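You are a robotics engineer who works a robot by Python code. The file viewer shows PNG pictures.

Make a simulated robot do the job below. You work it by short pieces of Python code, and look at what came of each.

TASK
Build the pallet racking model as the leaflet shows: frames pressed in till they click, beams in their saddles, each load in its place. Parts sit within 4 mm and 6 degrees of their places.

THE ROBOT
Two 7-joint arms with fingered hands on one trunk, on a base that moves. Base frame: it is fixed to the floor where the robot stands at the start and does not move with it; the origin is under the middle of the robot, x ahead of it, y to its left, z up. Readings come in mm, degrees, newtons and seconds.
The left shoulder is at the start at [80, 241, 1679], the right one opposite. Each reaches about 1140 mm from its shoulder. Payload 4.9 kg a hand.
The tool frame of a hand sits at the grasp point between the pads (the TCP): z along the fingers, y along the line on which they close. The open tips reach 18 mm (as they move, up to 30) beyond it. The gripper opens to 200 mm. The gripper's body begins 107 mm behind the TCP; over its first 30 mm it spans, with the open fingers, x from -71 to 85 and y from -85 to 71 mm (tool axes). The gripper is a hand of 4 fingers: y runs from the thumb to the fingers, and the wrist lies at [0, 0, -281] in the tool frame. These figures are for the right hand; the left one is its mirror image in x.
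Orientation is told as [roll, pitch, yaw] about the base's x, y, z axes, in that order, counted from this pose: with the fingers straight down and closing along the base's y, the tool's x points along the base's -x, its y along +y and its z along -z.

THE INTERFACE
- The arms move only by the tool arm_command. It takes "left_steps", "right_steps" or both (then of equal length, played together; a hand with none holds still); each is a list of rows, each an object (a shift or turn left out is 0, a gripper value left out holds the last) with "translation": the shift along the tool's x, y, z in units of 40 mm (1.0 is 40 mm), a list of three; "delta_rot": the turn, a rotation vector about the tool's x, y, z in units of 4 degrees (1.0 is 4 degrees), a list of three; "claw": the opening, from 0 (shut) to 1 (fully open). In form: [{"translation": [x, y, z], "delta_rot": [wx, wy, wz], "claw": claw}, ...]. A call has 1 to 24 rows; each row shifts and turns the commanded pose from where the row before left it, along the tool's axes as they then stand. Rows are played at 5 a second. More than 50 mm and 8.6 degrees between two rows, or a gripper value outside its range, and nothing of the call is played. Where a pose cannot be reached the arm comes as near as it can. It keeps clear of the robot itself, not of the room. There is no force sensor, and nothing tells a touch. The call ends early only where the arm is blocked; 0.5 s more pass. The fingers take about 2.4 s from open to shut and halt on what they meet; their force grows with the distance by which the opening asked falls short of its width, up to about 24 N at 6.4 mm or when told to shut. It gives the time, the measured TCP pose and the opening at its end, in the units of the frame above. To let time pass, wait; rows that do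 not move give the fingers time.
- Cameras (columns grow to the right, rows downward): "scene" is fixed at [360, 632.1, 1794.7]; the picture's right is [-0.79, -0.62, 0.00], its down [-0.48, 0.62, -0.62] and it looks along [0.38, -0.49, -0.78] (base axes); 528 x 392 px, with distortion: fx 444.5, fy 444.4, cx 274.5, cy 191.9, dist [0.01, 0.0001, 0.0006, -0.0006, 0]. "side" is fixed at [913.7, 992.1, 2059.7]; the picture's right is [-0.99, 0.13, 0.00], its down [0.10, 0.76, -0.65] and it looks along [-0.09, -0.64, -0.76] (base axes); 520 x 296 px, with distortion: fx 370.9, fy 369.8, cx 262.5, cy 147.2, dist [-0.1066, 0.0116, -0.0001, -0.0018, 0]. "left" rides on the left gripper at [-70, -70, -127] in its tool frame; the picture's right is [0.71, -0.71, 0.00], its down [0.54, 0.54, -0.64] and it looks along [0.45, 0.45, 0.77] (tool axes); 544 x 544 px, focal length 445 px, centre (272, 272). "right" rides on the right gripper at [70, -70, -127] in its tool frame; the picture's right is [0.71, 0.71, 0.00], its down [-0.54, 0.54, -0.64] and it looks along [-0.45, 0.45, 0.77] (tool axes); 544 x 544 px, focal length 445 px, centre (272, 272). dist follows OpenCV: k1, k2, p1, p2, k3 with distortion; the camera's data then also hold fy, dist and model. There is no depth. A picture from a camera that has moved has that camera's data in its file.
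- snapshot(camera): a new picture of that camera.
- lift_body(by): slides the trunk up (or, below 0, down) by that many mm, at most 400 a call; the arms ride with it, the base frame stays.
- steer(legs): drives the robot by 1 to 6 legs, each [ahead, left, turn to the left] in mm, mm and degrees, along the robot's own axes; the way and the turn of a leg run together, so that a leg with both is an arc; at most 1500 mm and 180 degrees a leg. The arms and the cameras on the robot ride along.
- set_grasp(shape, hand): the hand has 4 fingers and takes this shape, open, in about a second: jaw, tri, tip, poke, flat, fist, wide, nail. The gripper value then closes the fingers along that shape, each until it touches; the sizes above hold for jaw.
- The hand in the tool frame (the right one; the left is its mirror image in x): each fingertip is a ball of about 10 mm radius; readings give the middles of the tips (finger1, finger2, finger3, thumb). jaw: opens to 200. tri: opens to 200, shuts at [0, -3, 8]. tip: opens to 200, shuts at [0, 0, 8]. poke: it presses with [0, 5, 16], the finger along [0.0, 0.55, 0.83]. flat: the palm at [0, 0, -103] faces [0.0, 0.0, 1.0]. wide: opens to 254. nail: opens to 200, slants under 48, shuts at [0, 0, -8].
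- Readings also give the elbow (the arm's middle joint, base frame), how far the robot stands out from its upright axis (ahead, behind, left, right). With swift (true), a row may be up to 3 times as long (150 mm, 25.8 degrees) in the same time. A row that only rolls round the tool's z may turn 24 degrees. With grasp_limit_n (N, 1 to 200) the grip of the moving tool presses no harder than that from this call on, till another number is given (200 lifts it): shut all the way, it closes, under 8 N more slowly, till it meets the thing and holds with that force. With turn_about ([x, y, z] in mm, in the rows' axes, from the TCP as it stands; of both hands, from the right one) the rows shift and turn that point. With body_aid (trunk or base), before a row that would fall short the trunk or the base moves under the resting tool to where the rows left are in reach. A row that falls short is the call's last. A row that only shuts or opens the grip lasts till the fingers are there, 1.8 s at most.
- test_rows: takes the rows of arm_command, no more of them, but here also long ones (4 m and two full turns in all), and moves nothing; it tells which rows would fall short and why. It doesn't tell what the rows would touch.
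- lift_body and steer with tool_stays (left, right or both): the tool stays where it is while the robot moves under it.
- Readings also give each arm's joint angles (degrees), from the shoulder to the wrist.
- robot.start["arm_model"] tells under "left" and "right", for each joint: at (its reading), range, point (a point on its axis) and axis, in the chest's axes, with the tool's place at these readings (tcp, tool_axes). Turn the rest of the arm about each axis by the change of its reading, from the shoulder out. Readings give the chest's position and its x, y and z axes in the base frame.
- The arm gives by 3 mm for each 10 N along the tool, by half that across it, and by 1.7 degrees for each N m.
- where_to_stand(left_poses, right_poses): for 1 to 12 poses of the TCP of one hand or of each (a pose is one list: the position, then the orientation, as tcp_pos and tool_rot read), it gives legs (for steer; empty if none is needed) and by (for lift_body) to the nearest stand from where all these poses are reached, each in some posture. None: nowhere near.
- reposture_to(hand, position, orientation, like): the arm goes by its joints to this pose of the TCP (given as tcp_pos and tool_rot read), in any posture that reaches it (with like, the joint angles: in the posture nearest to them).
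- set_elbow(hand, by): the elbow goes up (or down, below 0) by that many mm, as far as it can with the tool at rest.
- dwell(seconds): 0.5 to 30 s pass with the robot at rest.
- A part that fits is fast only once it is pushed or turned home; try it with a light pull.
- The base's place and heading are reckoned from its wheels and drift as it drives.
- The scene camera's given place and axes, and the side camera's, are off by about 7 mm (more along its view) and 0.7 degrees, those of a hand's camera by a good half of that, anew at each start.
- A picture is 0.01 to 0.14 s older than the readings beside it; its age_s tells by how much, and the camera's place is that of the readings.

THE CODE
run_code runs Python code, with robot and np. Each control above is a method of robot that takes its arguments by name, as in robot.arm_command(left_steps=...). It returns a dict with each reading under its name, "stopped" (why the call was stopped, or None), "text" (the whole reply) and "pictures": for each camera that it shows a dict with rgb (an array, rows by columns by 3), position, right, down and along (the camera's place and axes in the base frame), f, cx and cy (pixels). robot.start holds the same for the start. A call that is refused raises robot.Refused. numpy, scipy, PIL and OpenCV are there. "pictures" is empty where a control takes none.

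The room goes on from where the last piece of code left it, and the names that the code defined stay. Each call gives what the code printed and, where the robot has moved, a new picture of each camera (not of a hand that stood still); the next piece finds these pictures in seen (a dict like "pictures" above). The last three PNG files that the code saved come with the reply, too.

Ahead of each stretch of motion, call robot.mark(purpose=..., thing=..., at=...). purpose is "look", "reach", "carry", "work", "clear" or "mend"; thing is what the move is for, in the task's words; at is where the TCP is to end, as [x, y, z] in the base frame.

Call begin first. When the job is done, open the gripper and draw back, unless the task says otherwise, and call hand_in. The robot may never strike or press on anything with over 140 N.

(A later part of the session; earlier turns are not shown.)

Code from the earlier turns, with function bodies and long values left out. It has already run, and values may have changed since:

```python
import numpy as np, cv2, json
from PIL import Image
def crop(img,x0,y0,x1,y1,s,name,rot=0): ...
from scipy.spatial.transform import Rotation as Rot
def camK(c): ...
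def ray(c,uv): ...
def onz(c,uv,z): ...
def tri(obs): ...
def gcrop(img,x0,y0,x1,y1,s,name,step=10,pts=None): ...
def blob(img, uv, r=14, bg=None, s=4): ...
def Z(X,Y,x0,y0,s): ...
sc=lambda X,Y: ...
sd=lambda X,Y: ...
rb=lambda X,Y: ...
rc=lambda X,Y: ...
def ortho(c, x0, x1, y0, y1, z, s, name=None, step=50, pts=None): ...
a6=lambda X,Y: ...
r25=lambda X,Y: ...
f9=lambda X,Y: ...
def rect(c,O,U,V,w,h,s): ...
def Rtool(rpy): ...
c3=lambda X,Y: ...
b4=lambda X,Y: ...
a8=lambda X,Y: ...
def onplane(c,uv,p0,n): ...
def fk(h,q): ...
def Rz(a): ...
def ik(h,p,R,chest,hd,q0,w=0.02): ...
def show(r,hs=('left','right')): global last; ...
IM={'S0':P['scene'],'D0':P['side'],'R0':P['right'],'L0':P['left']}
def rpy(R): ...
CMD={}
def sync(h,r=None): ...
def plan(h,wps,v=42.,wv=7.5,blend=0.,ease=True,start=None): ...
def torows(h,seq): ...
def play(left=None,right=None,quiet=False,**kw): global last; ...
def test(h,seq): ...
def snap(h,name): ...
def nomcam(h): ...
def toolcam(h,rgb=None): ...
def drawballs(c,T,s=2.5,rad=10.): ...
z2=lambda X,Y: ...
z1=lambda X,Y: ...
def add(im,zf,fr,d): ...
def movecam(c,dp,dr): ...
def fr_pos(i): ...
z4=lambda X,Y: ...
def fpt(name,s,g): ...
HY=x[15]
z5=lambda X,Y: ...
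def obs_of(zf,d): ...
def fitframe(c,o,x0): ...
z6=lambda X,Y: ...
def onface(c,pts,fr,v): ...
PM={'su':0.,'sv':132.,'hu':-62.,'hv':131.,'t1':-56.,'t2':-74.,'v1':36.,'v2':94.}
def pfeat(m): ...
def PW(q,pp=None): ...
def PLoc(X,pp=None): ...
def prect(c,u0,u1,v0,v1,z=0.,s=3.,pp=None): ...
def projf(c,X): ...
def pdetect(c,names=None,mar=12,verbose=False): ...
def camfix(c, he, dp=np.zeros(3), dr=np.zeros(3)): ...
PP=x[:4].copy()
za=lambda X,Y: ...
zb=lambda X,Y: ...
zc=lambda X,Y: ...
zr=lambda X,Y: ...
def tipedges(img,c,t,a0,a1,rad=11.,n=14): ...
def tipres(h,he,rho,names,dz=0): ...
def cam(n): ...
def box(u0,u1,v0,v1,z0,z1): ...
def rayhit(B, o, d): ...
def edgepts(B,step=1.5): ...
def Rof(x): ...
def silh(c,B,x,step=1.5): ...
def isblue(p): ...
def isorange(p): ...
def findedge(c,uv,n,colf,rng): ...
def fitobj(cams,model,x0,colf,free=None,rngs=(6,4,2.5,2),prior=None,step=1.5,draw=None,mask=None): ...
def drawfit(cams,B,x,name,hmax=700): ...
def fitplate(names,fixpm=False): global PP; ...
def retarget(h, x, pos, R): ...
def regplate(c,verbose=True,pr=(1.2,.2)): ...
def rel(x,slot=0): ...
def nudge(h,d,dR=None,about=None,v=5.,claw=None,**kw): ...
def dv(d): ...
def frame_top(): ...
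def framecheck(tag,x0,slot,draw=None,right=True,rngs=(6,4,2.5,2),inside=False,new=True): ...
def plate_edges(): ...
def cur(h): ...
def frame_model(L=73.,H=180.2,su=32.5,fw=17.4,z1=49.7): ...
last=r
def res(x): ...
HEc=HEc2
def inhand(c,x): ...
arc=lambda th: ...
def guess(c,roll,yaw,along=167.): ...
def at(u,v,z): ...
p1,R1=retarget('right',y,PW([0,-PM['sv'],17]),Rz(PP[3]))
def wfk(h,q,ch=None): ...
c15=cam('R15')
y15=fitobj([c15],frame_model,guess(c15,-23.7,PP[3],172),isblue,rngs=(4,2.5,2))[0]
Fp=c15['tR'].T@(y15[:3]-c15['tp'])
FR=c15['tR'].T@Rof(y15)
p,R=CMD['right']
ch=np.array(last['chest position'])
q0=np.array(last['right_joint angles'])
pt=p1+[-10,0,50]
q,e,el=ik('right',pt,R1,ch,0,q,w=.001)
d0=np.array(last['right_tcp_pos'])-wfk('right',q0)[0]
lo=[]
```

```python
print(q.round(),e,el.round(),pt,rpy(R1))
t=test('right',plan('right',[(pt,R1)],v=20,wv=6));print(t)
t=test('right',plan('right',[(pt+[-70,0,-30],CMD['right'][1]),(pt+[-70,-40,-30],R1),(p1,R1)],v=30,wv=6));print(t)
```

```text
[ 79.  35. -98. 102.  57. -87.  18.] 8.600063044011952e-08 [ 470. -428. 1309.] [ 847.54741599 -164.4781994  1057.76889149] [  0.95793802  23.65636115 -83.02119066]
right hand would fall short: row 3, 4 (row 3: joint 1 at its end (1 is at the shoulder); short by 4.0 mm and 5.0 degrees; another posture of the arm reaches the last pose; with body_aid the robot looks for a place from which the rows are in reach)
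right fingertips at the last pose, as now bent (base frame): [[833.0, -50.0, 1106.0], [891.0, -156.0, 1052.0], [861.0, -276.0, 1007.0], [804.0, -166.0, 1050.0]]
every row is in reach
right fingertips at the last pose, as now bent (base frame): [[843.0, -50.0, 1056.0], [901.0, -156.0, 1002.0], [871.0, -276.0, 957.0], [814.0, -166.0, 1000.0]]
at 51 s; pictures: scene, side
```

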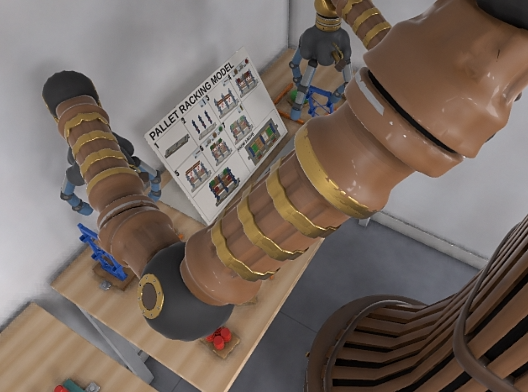

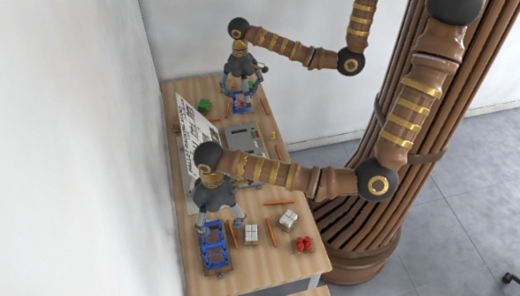

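```python
sq=plan('right',[(pt+[-70,0,-30],CMD['right'][1]),(pt+[-70,-40,-30],R1),(p1+[0,0,3],R1)],v=22,wv=5,blend=.5)
r=play(right=sq);print(r['right_fingertips'])
snap('right','R17');c0=cam('R17');c=regplate(c0)
x0=np.r_[c['position']-c0['position']+c0['tp']+c0['tR']@Fp,0,0,PP[3]]
y,info=fitobj([c],frame_model,x0,isblue,rngs=(8,4,2.5,2),draw='a.png');print(rel(y,-1),info,inhand(c0,y))
```

```text
t=53.5 r cmd [ 857.5 -164.5 1010.8] err [ 0.3  0.2 -0.5] [-0.3  0.3  0.2] w 68.1 el [ 450 -287 1247] q [ 74  13 -76  96  37 -99   0]
 NOTE ["right joints allow a turn about the tool's z of: [180.0, -200.0]"]
[[124.9, -0.4, 1.7], [0.5, 44.5, 7.9], [-123.2, 0.1, 1.6], [0.1, -43.2, 8.0]]
  reg n=208 [0.31, 0.23, -1.2, 0.04, 0.07, -0.05, -0.33] med 0.24
[0.1, -11.0, 20.5, -3.7, 0.2, 0.1] n=[289] med=0.39px sig=[0.14, 0.07, 0.24, 0.03, 0.06, 0.05] [ -3.2   1.7 172.4]
at 53 s; pictures: scene, right, side, a.png
```

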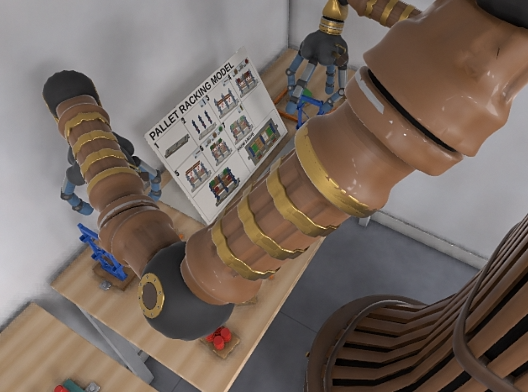

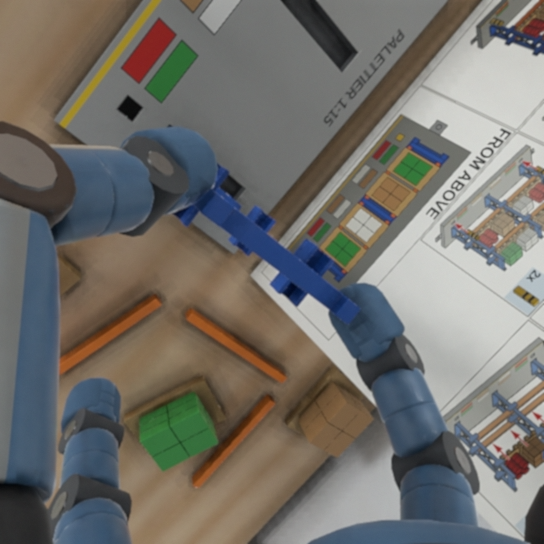

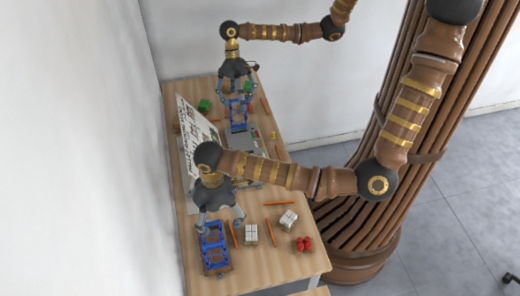

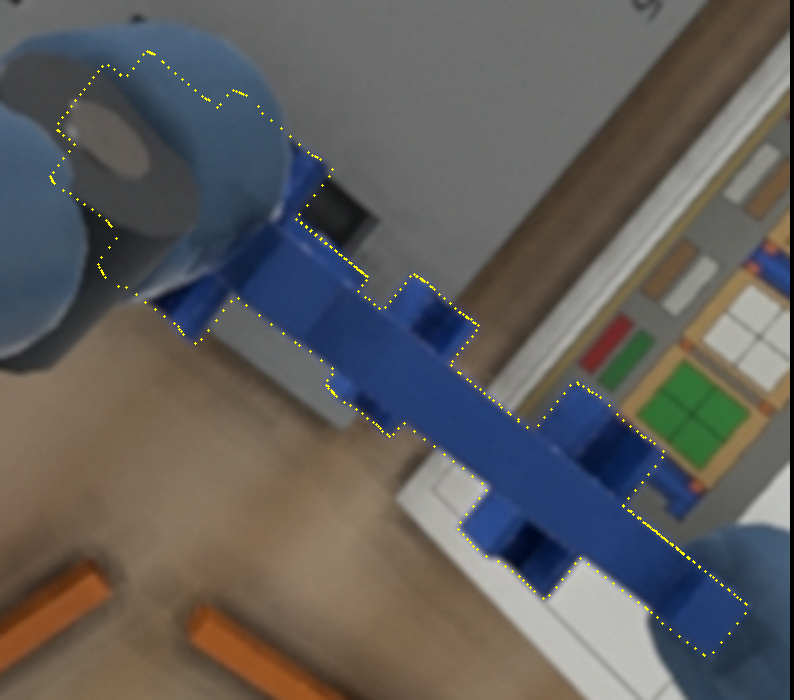

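```python
def fcheck(h,tag,x0,slot,inside=False,draw=None,rngs=(6,4,2.5,2)):
    n=h[0].upper()+tag;snap(h,n);c0=cam(n);c=regplate(c0)
    mod=frame_top if inside else frame_model
    mask=(lambda c,uv,k: edgepts(mod())[0][k,2]>8) if inside else None
    y,info=fitobj([c],mod,x0,isblue,rngs=rngs,mask=mask,draw=draw);print(rel(y,slot),info,'pinch',inhand(c0,y-np.r_[c['position']-c0['position'],0,0,0]));return y
r=nudge('right',[0,11.5,-7])
y=fcheck('right','18',y+np.r_[dv([0,11.5,-7]),0,0,0],-1)
gcrop(IM['R18']['rgb'],160,130,310,290,5,'a.png')
```

```text
t=54.5 r cmd [ 856.2 -153.1 1003.8] err [-0.5  1.6 -1.3] [-0.2  0.1  0.1] w 68.1 el [ 445 -281 1245] q [ 74  12 -76  96  36 -98   0]
 NOTE ["right joints allow a turn about the tool's z of: [180.0, -200.0]"]
  reg n=203 [0.62, -0.41, -1.25, -0.03, -0.01, -0.04, -0.28] med 0.25
[1.0, 0.1, 14.5, -4.1, -0.2, 0.3] n=[233] med=0.39px sig=[0.14, 0.07, 0.23, 0.02, 0.05, 0.05] pinch [ -2.2   2.  170.2]
at 55 s; pictures: scene, right, side, a.png
```

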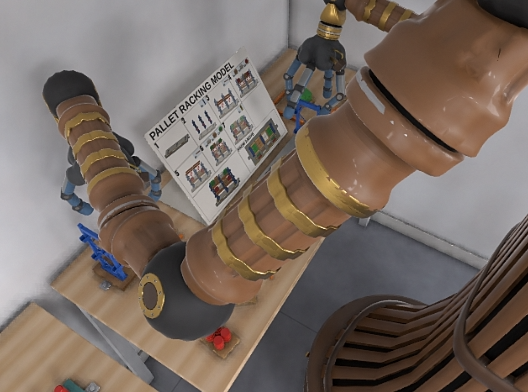

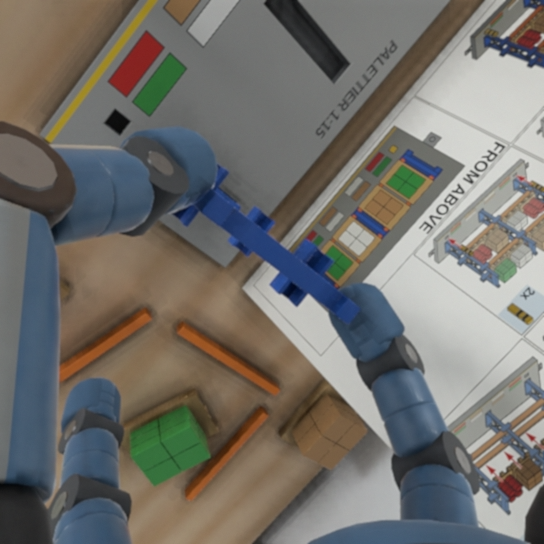

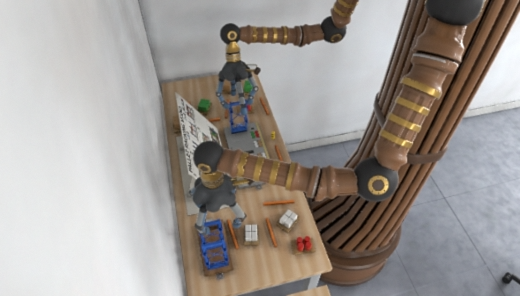

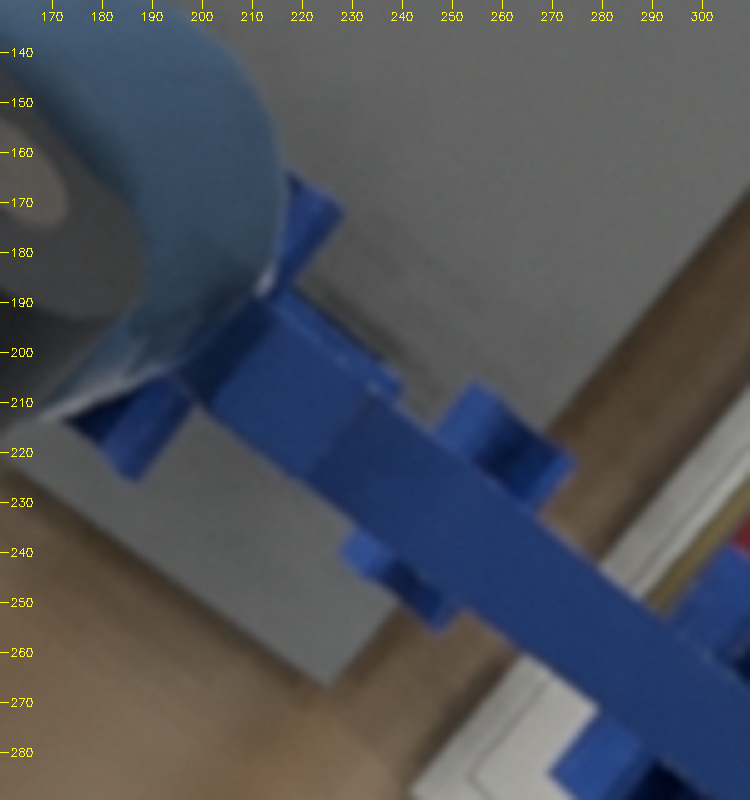

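```python
p,R=CMD['right']
r=play(right=plan('right',[(p+dv([-.6,.6,-2]),R),(p+dv([-.6,.6,-11]),R)],v=2.5,ease=False));print(r['right_fingertips'])
y=fcheck('right','19',y+np.r_[dv([-.6,.6,-10]),0,0,0],-1,inside=True,draw='a.png')
gcrop(robot.snapshot(camera='scene')['pictures']['scene']['rgb'],280,100,350,170,8,'b.png')
```

```text
t=56.6 r cmd [ 855.5 -152.5  992.8] err [-0.7  0.5 -0.5] [-0.1 -0.   0. ] w 68.1 el [ 446 -275 1242] q [ 75  12 -76  94  35 -97  -1]
 NOTE ["right joints allow a turn about the tool's z of: [180.0, -200.0]"]
[[124.9, -0.4, 1.7], [0.5, 44.5, 7.9], [-123.2, 0.1, 1.6], [0.1, -43.2, 8.0]]
  reg n=230 [0.6, 0.22, -0.6, 0.05, 0.03, -0.02, -0.32] med 0.24
[0.8, 0.4, 3.7, -4.2, -0.5, 0.2] n=[204] med=0.34px sig=[0.14, 0.09, 0.25, 0.03, 0.07, 0.05] pinch [ -2.4   1.8 170.5]
at 57 s; pictures: scene, right, side, a.png, b.png
```

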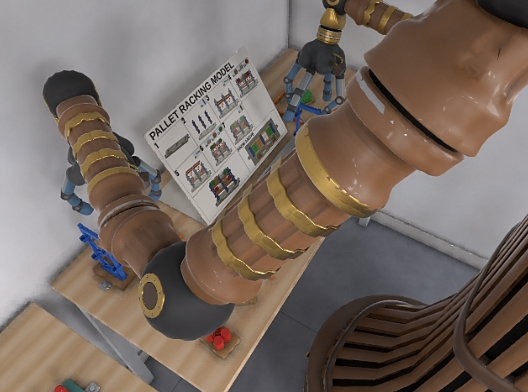

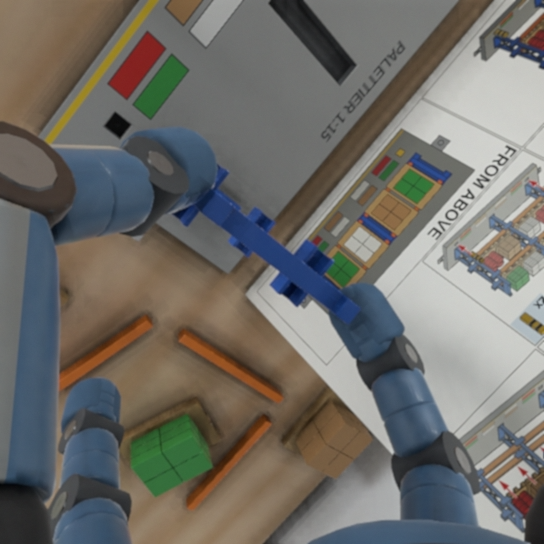

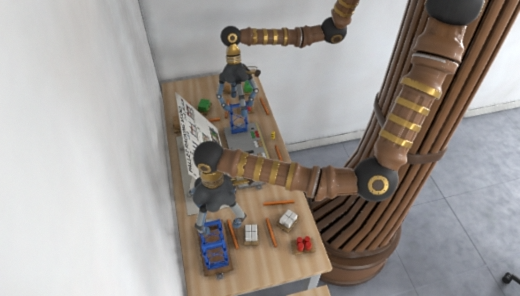

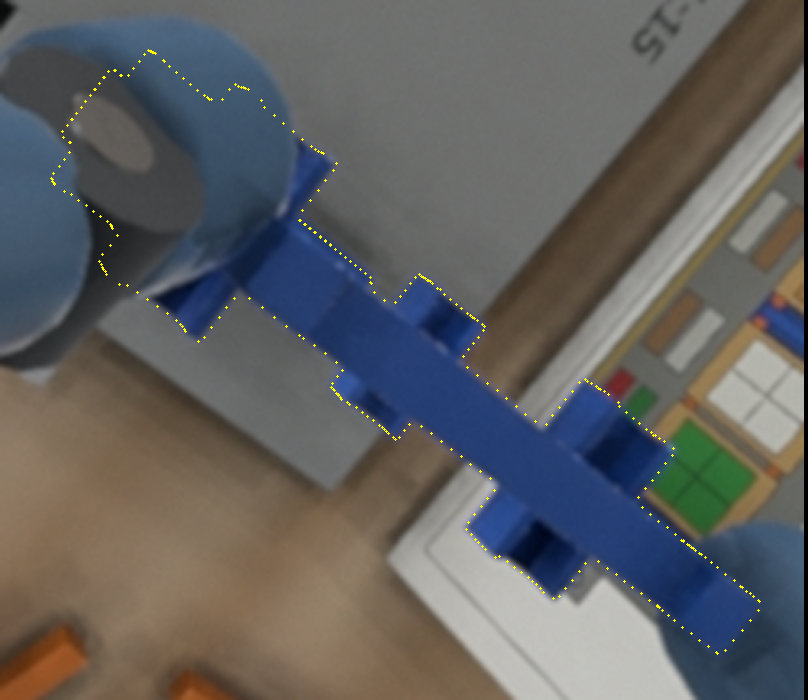

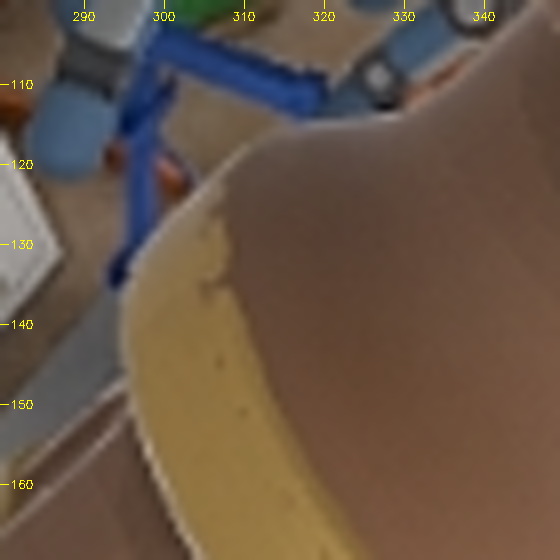

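```python
robot.mark(purpose='work',thing='frame',at=PW([0,-PM['sv'],172]).tolist())
p,R=CMD['right'];pc=p+R@[0,0,9.]
RV=Rtool([0,0,PP[3]-90])
pc1=pc+dv([-.8,-12.6,-3]);pc2=pc+dv([-.8,-12.9,-7])
sq=plan('right',[(pc1-R@[0,0,9.],R),(pc2-RV@[0,0,9.],RV)],v=5,wv=4)
r=play(right=sq);print(r['right_fingertips'])
y=fcheck('right','20',np.r_[PW([0,-PM['sv'],0]),0,0,PP[3]],-1,inside=True,draw='a.png')
```

```text
t=58.9 r cmd [ 856.  -161.8  986.5] err [0.1 0.6 1.8] [ 0.  -0.3  0. ] w 68.7 el [ 448 -269 1245] q [ 71  12 -86  99  12 -99  10]
 NOTE ["right joints allow a turn about the tool's z of: [170.0, -240.0]"]
[[124.9, -0.4, 1.7], [0.5, 44.5, 7.9], [-123.2, 0.1, 1.6], [0.1, -43.2, 8.0]]
  reg n=30 [0.55, 1.24, -0.85, 0.22, -0.07, 0.0, -0.26] med 0.28
[2.7, -2.2, -2.7, -0.5, -0.7, 1.2] n=[311] med=0.56px sig=[0.12, 0.1, 0.18, 0.05, 0.06, 0.05] pinch [ -3.2   4.5 171.6]
at 59 s; pictures: scene, right, side, a.png
```

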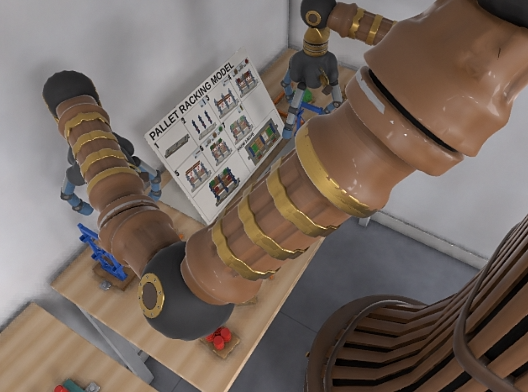

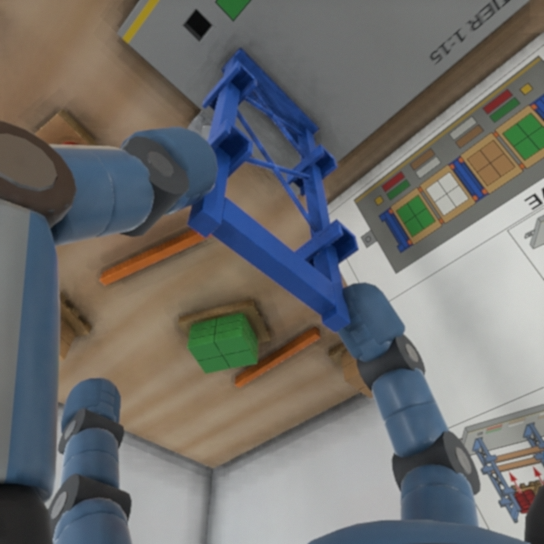

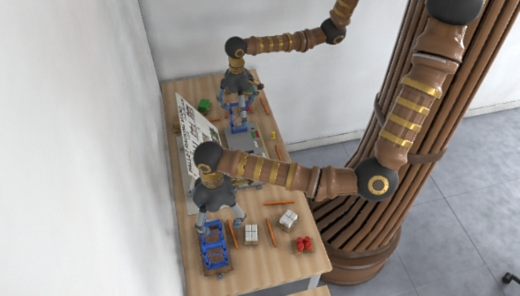

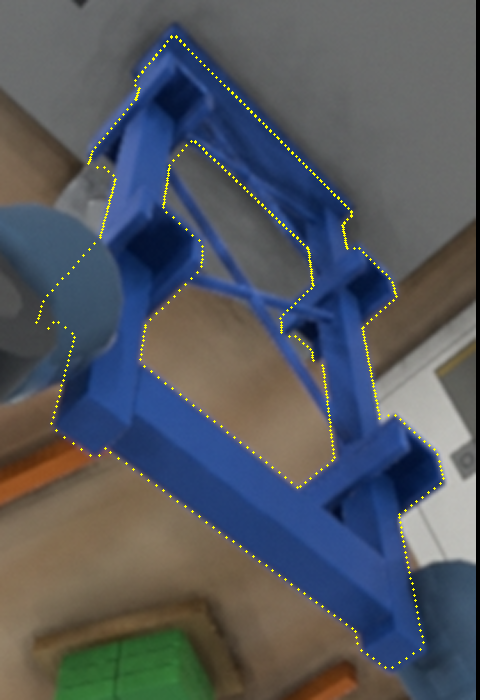

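```python
c0=cam('R20')
for mod in(frame_top,frame_model):
  for z in(-2,2):
    y,info=fitobj([c0],mod,np.r_[PW([0,-PM['sv'],z]),0,0,PP[3]],isblue,rngs=(8,5,3,2,2),draw='a.png' if mod is frame_top else None);print(rel(y,-1),info,inhand(c0,y))
for t in last['right_fingertips']: print((Rof(y).T@(c0['tp']+c0['tR']@t-y[:3])).round(1))
cc=camfix(toolcam('right',IM['R20']['rgb']),HEc['right'])
im=drawballs(cc,np.array(last['right_fingertips']),4)
Image.fromarray(im[150:1480,480:1700]).save('b.png')
```

```text
[-0.7, -1.8, 0.2, -0.1, -0.1, 0.2] n=[443] med=0.55px sig=[0.07, 0.05, 0.2, 0.03, 0.04, 0.06] [ -2.4   3.9 169.5]
[-0.7, -1.8, 0.2, -0.1, -0.1, 0.2] n=[443] med=0.55px sig=[0.07, 0.05, 0.2, 0.03, 0.04, 0.06] [ -2.4   3.9 169.5]
[0.8, -4.1, -1.3, -0.6, -0.4, 1.0] n=[419] med=0.58px sig=[0.08, 0.05, 0.17, 0.03, 0.04, 0.05] [ -3.    4.8 171.1]
[0.8, -4.1, -1.3, -0.6, -0.4, 1.0] n=[419] med=0.58px sig=[0.08, 0.05, 0.17, 0.03, 0.04, 0.05] [ -3.    4.8 171.1]
[ -1.3 129.6 178.5]
[ 41.5   4.5 171.1]
[  -5.  -118.4  176.4]
[-46.2   5.6 171.2]
at 59 s; pictures: a.png, b.png
```

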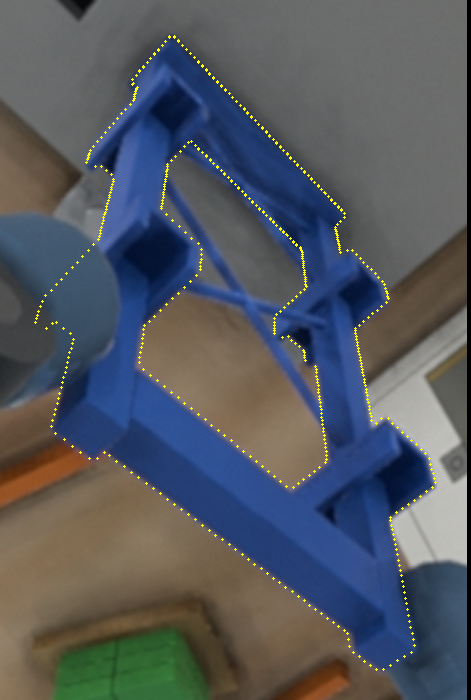

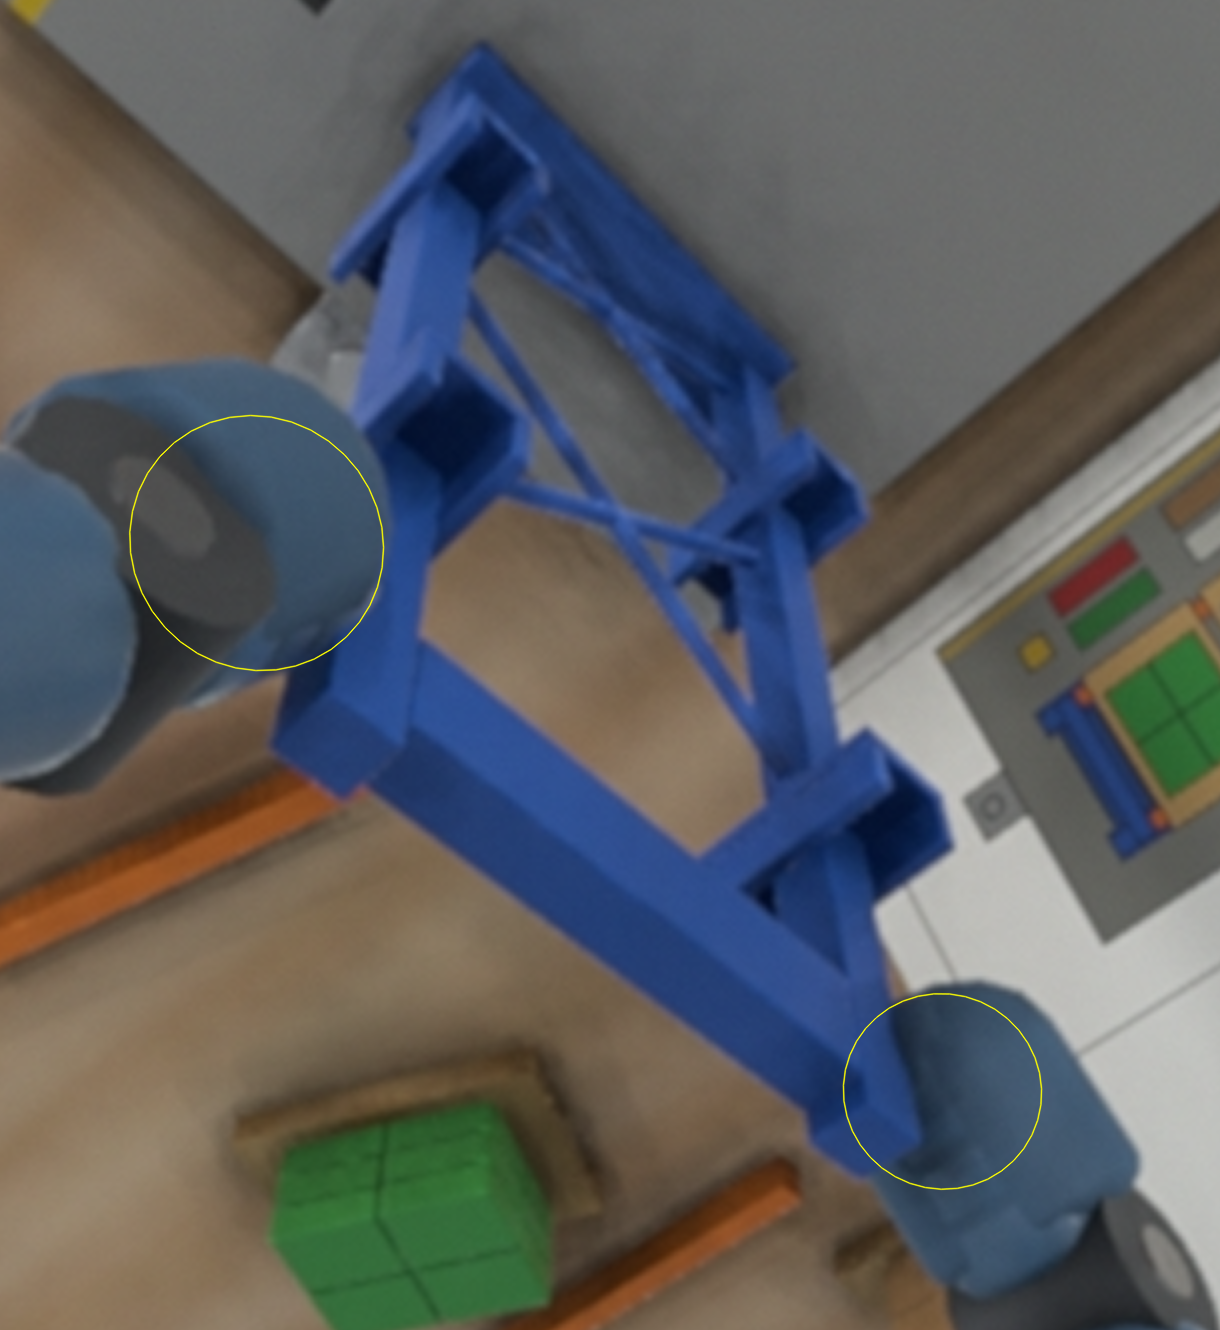

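```python
def fz(tag,h='right'):
    n=h[0].upper()+tag;snap(h,n);c0=cam(n)
    y,info=fitobj([c0],frame_top,np.r_[PW([0,-PM['sv'],0]),0,0,PP[3]],isblue,rngs=(6,4,2,2));print('  ',rel(y,-1),info[:22],'pinch',inhand(c0,y),'tcp',PLoc(c0['tp']).round(1),last[h+'_fingertips'][1],last[h+'_fingertips'][3]);return y
p,R=CMD['right']
r=play(right=[(p,R,0.),(p,R,None)]+[(p+[0,0,-1.5*k],R,None) for k in range(1,5)],grasp_limit_n=16)
y=fz('21')
```

```text
t=60.4 r cmd [ 856.  -161.8  980.5] err [-0.3  0.5  4.7] [-0.1 -0.3  0. ] w 68.6 el [ 453 -269 1243] q [ 71  12 -86  98  12 -99  10]
 NOTE ["right joints allow a turn about the tool's z of: [170.0, -240.0]"]
   [-0.4, -0.8, -1.5, 0.3, -0.2, 0.0] n=[458] med=0.54px sig pinch [ -2.8   4.5 168.3] tcp [  -3.8 -128.9  174.8] [-1.0, 45.1, 6.6] [0.1, -41.2, 8.0]
at 60 s; pictures: scene, side
```

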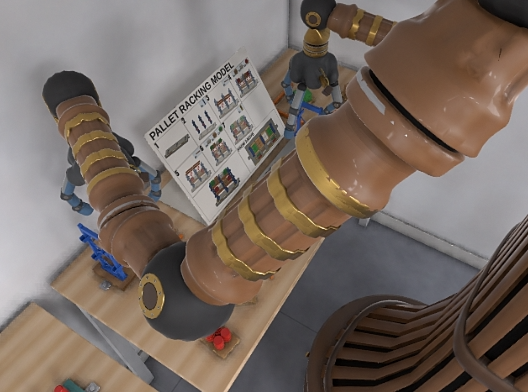

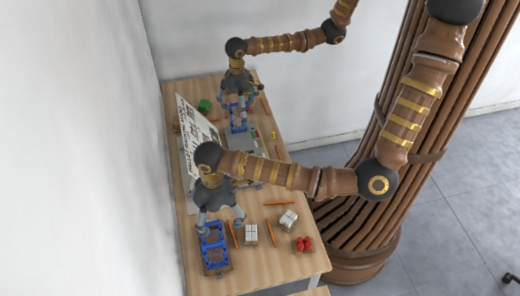

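```python
p,R=CMD['right']
r=play(right=[(p+[0,0,-1.5*k],R,None) for k in range(1,5)],grasp_limit_n=24)
y=fz('22')
gcrop(IM['R22']['rgb'],190,40,360,200,5,'a.png')
```

```text
t=61.5 r cmd [ 856.  -161.8  974.5] err [0.5 0.5 9.7] [-0.2 -0.5  0. ] w 70.2 el [ 449 -271 1244] q [ 71  12 -86  98  12 -98  10]
 NOTE ["right joints allow a turn about the tool's z of: [170.0, -240.0]"]
   [0.2, -1.5, -1.7, 0.3, -0.1, -0.1] n=[458] med=0.55px sig pinch [ -3.1   4.6 166.4] tcp [  -3.3 -129.4  172.8] [-1.0, 45.1, 6.6] [0.5, -41.3, 6.7]
at 62 s; pictures: scene, side, a.png
```

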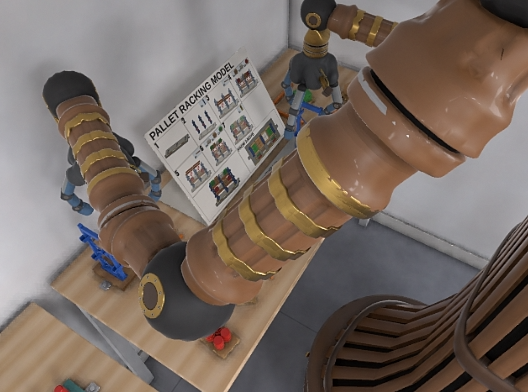

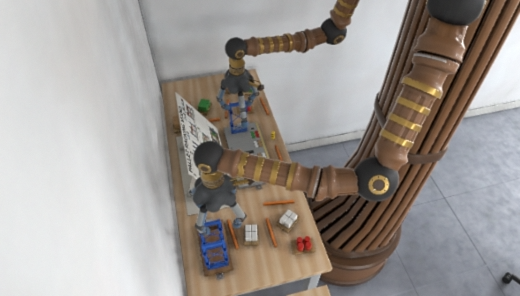

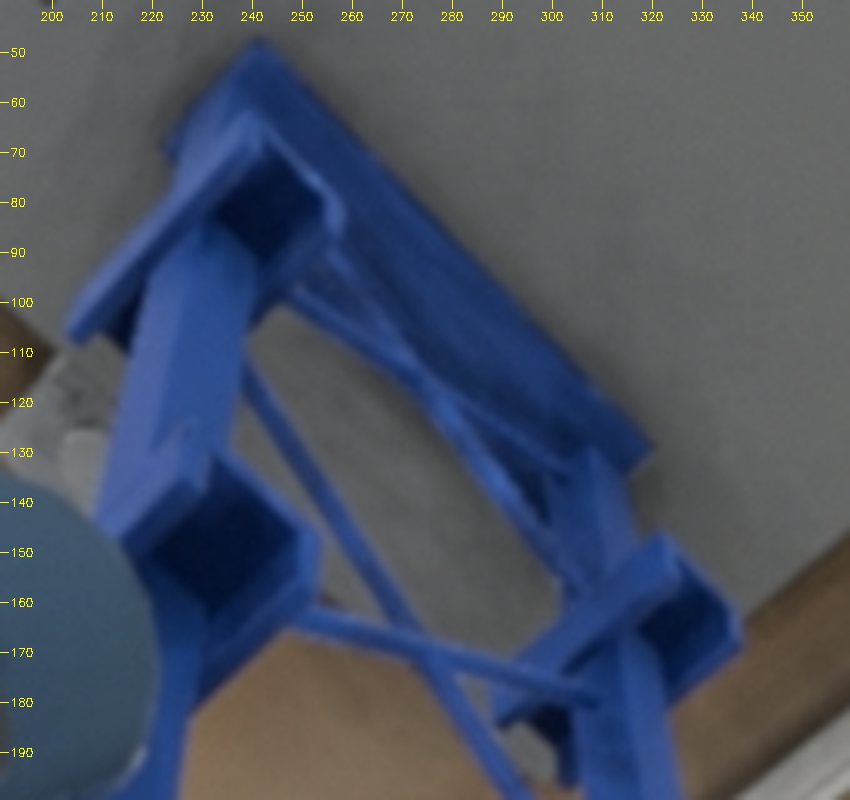

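```python
p,R=CMD['right']
r=play(right=[(p+[0,0,3.3*k],R,None) for k in range(1,4)],quiet=True)
p,R=CMD['right']
r=play(right=[(p,R,0.),(p+[0,0,2],R,None),(p+[0,0,4],R,None),(p+[0,0,5.5],R,None)],grasp_limit_n=2)
y=fz('23')
```

```text
NOTE ["right joints allow a turn about the tool's z of: [170.0, -240.0]"]
 t=63.8 r cmd [ 856.  -161.8  989.9] err [-1.3  0.8 -0.5] [-0.2  0.2  0.1] w 66.7 el [ 453 -271 1246] q [  70   12  -85   99   12 -100   10]
 NOTE ["right joints allow a turn about the tool's z of: [170.0, -240.0]"]
   [-0.6, -1.3, -1.5, 0.4, 0.0, 0.1] n=[453] med=0.57px sig pinch [ -4.    5.  171.8] tcp [  -4.4 -129.3  178.3] [-1.2, 46.4, 9.2] [-0.1, -41.4, 8.0]
at 64 s; pictures: scene, right, side
```

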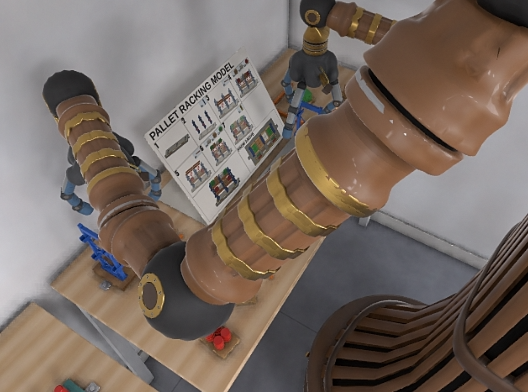

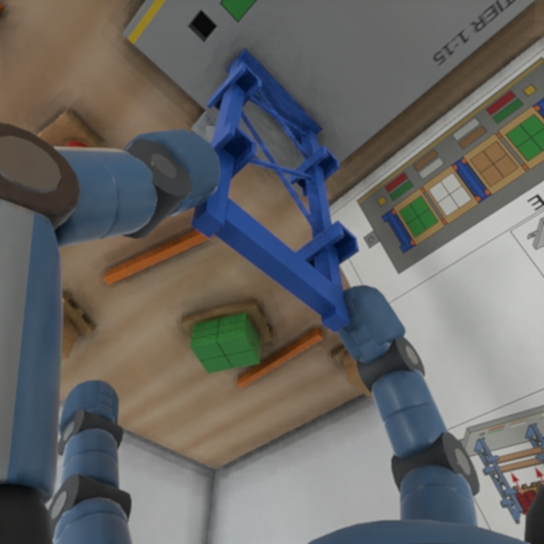

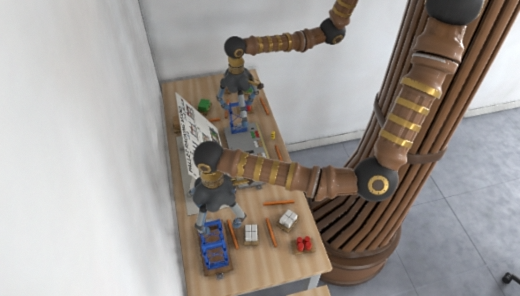

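```python
p,R=CMD['right']
r=play(right=[(p+[0,0,1.5],R,None),(p+[0,0,3],R,None)])
y=fz('24')
```

```text
t=64.6 r cmd [ 856.  -161.8  992.9] err [ 0.1  1.7 -1.2] [-0.1  0.2  0.1] w 67.4 el [ 452 -268 1243] q [  70   13  -85   99   13 -100   10]
 NOTE ["right joints allow a turn about the tool's z of: [170.0, -240.0]"]
   [1.2, -0.9, -2.0, 0.5, -0.1, 0.0] n=[453] med=0.49px sig pinch [ -4.    5.9 175. ] tcp [  -3.  -128.3  181. ] [-1.2, 46.4, 9.2] [-0.7, -42.1, 7.0]
at 65 s; pictures: scene, side
```

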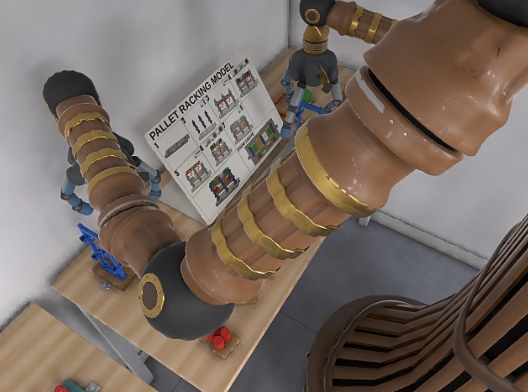

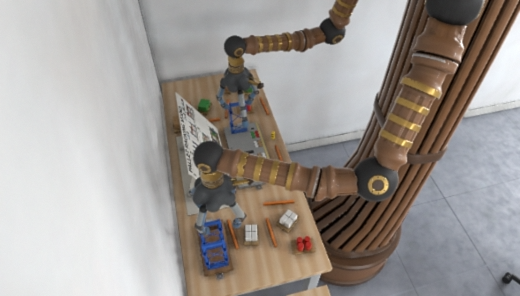

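```python
robot.mark(purpose='clear',thing='frame',at=[790,-380,1030])
p,R=CMD['right']
RW=Rtool([0,0,PP[3]-45])
sq=[(p,R,.5)]+plan('right',[(p+[0,0,42],R),([800,-350,1040],RW,.75)],v=[20,36],wv=6,blend=.6)
r=play(right=sq,grasp_limit_n=200)
snap('right','R25')
snap('left','L25');c=cam('L25')
FH=[]
for i in(0,1):
    x0=np.r_[fr_pos(i),0,0,HY]
    y,info=fitobj([c],frame_model if False else frame_top,x0,isblue,rngs=(8,4,2,2),mask=lambda c,uv,k: edgepts(frame_top())[0][k,2]>8);print(i,y.round(1),info);FH.append(y)
gcrop(IM['L4']['rgb'],0,0,200,200,4,'a.png');gcrop(IM['L5']['rgb'],0,0,200,320,3,'b.png')
```

```text
t=68.5 r cmd [ 800. -350. 1040.] err [-0.5 -0.7  0.8] [ 0.1  0.1 -0.1] w 147.3 el [ 400 -467 1328] q [  94   39 -107  109   38  -94  -32]
 NOTE ["right joints allow a turn about the tool's z of: [240.0, -180.0]"]
0 [9.956e+02 4.638e+02 8.068e+02 2.000e-01 4.000e-01 6.700e+00] n=[296] med=0.37px sig=[0.18, 0.13, 0.32, 0.04, 0.06, 0.06]
1 [1.0039e+03 3.8850e+02 8.0790e+02 1.0000e-01 4.0000e-01 6.7000e+00] n=[433] med=0.16px sig=[0.13, 0.05, 0.2, 0.02, 0.05, 0.03]
at 69 s; pictures: scene, right, side, a.png, b.png
```

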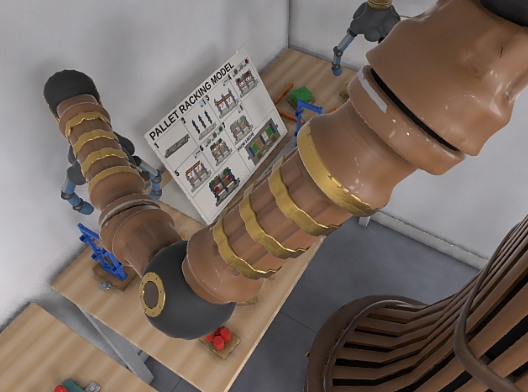

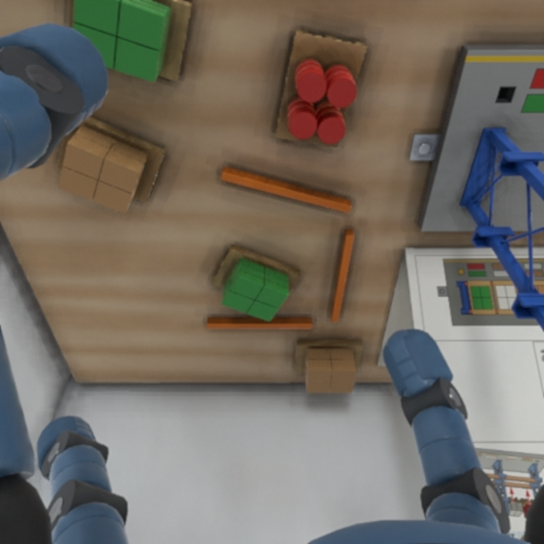

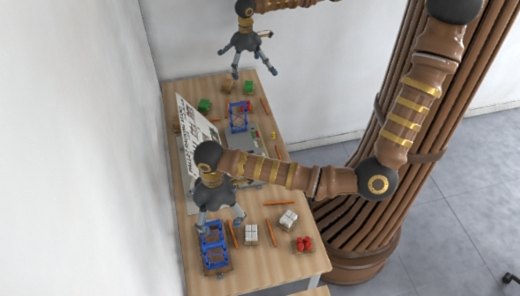

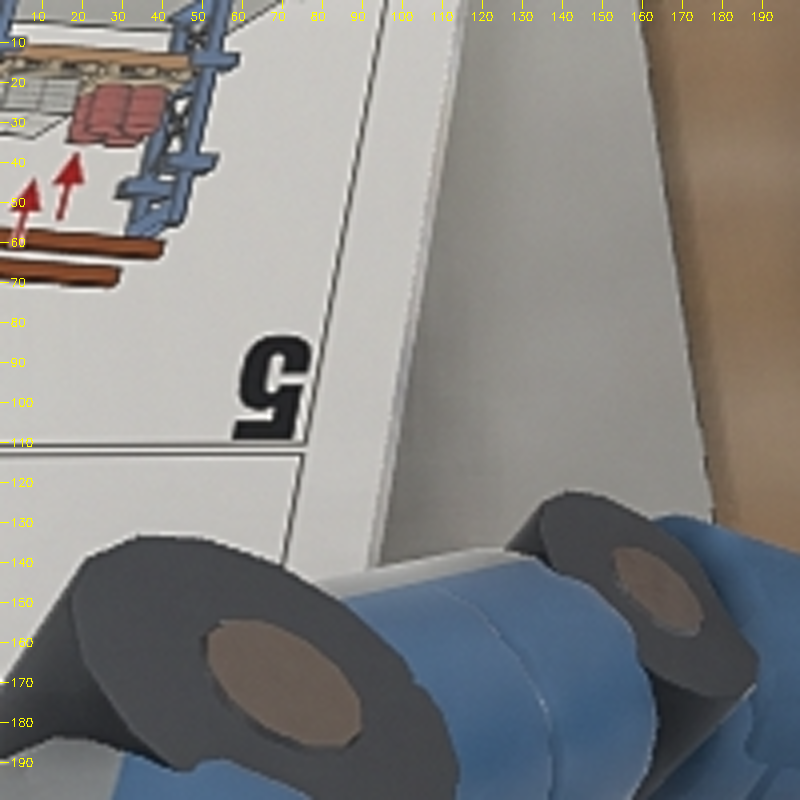

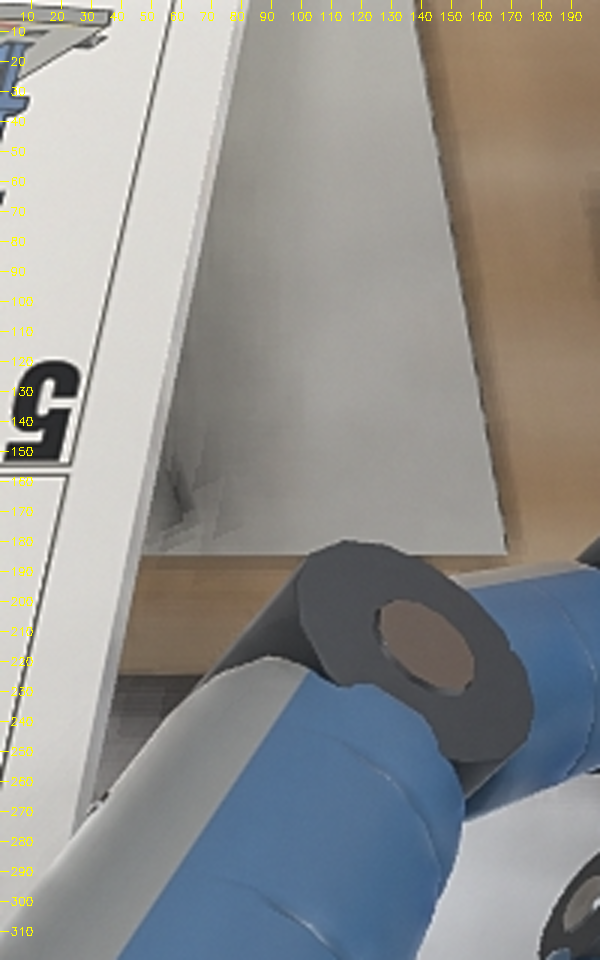

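```python
c4,c5,c1=cam('L4'),cam('L5'),cam('L1')
X,e=tri([(c5,Z(505,553,0,0,3)),(c1,Z(220,557,0,0,2)),(cam('L12'),[103.5,187])]);print('leaflet base far-left',PLoc(X).round(1),e)
X,e=tri([(c5,Z(72,467,0,0,3)),(c4,Z(306,444,0,0,4))]);print('leaflet line',PLoc(X).round(1),e)
def beam_model(L=122.,w=8.,h=10.): return np.array([box(-w/2,w/2,-L/2,L/2,0,h)])
ZT=798.
BE={'B1':[937,338,ZT,0,0,11],'B2':[795,348,ZT,0,0,7],'B3':[747,225,ZT,0,0,90],'B4':[705,-8,ZT,0,0,7],'B5':[730,-330,ZT,0,0,10],'B6':[910,-335,ZT,0,0,-8],'B7':[1010,-262,ZT,0,0,95],'B8':[1090,-350,ZT,0,0,7]}
for k,ns in(('B6',['R4','R25','R17','R19']),('B7',['R3','R4','R25','R17','R19']),('B5',['R4']),('B8',['R25','R17','R19']),('B1',['L3','L12','L1']),('B2',['L1'])):
    cs=[cam(n) for n in ns]
    x,info=fitobj(cs,beam_model,np.r_[BE[k],122,8,10],isorange,free=[0,1,5],rngs=(16,10,6,3))
    if len(ns)>2: x,info=fitobj(cs,beam_model,x,isorange,free=[0,1,2,5,6,7,8],rngs=(5,3,2),draw='a.png' if k=='B6' else ('b.png' if k=='B1' else None))
    print(k,x.round(1).tolist(),info);BE[k]=x[:6]
```

```text
leaflet base far-left [284.8 242.9 -14.6] [1.2, 1.0, 0.8]
leaflet line [186.5 230.  142.6] [0.0, 0.0]
B6 [904.7, -326.0, 795.6, 0.0, 0.0, -10.1, 122.2, 7.2, 11.6] n=[183, 191, 138, 126] med=0.28px sig=[0.12, 0.07, 0.35, 0.0, 0.0, 0.04, 0.14, 0.23, 0.45]
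B7 [1003.8, -253.6, 799.6, 0.0, 0.0, 94.7, 122.1, 8.2, 8.2] n=[353, 154, 181, 155, 174] med=0.38px sig=[0.13, 0.02, 0.14, 0.0, 0.0, 0.03, 0.27, 0.04, 0.19]
B5 [722.5, -322.0, 798.0, 0.0, 0.0, 10.7, 122.0, 8.0, 10.0] n=[180] med=0.12px sig=[0.03, 0.16, 0.0, 0.0, 0.0, 0.04, 0.0, 0.0, 0.0]
B8 [1084.8, -334.6, 793.6, 0.0, 0.0, 6.1, 121.6, 7.7, 11.5] n=[167, 174, 173] med=0.39px sig=[0.25, 0.14, 0.31, 0.0, 0.0, 0.06, 0.18, 0.26, 0.29]
B1 [931.5, 345.1, 796.9, 0.0, 0.0, 11.0, 120.9, 7.5, 11.1] n=[137, 91, 183] med=0.14px sig=[0.07, 0.14, 0.27, 0.0, 0.0, 0.04, 0.29, 0.11, 0.32]
B2 [789.6, 355.5, 798.0, 0.0, 0.0, 8.3, 122.0, 8.0, 10.0] n=[187] med=0.32px sig=[0.04, 0.09, 0.0, 0.0, 0.0, 0.07, 0.0, 0.0, 0.0]
at 69 s; pictures: a.png, b.png
```

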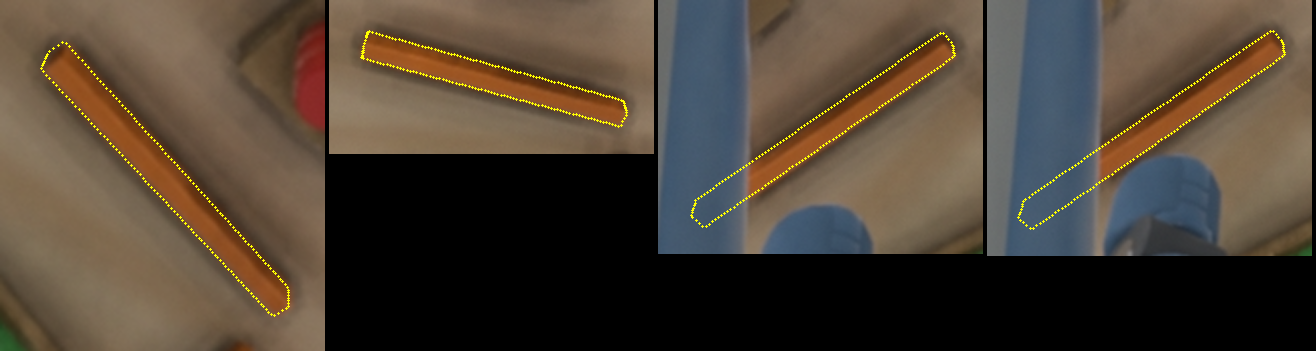

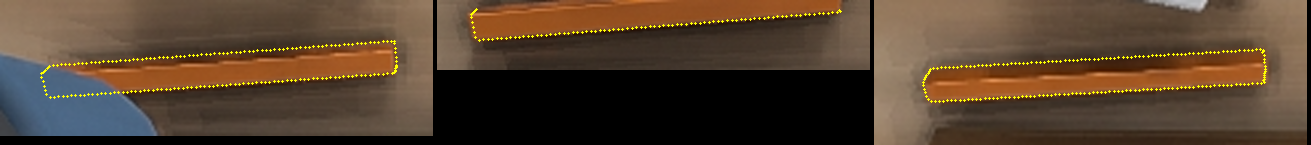

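```python
ZC=12.
def leanR(yaw,lean):
    # yaw: heading of the thing's u axis; pinch along u; lean>0 tips the wrist toward +v
    return Rz(yaw)@Rot.from_euler('x',-lean,degrees=True).as_matrix()@Rtool([0,0,-90])
fB=FH[1][:3]+[.8,0,0]
RB=leanR(6.7,12);gB=fB+[0,0,164]-RB@[0,0,ZC]
robot.mark(purpose='reach',thing='frame',at=gB.tolist())
r=robot.set_grasp(shape='tip',hand='left');last=r
r=play(left=plan('left',[(gB+[0,0,38],RB,.46)],v=12,wv=5.5));print(r['left_fingertips'])
snap('left','L26');c=cam('L26')
m8=lambda c,uv,k: edgepts(frame_top())[0][k,2]>8
y,info=fitobj([c],frame_top,np.r_[fB,0,0,6.7],isblue,rngs=(8,4,2,2),mask=m8,draw='a.png');print(y.round(1),info)
def inhand(c,x): return (Rof(x).T@(c['tp']+c['tR']@[0,0,ZC]-x[:3])).round(1)
print(inhand(c,y))
```

```text
t=72.0 l cmd [1004.4  390.9 1021.6] err [-0.9 -1.6  0.1] [0.2 0.2 0.2] w 86.1 el [ 583  481 1323] q [ 51  35 -63  74  42 -89  14]
 NOTE ["left joints allow a turn about the tool's z of: [200.0, -170.0]"]
[[-144.0, -0.3, -12.3], [-0.2, 48.1, 7.1], [145.9, -0.2, -13.1], [0.3, -52.8, 6.8]]
[ 1.0031e+03  3.8970e+02  8.0710e+02 -2.0000e-01  5.0000e-01  6.7000e+00] n=[203] med=0.39px sig=[0.11, 0.1, 0.31, 0.04, 0.06, 0.07]
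[ -1.   -3.1 203.1]
at 72 s; pictures: scene, left, side, a.png
```

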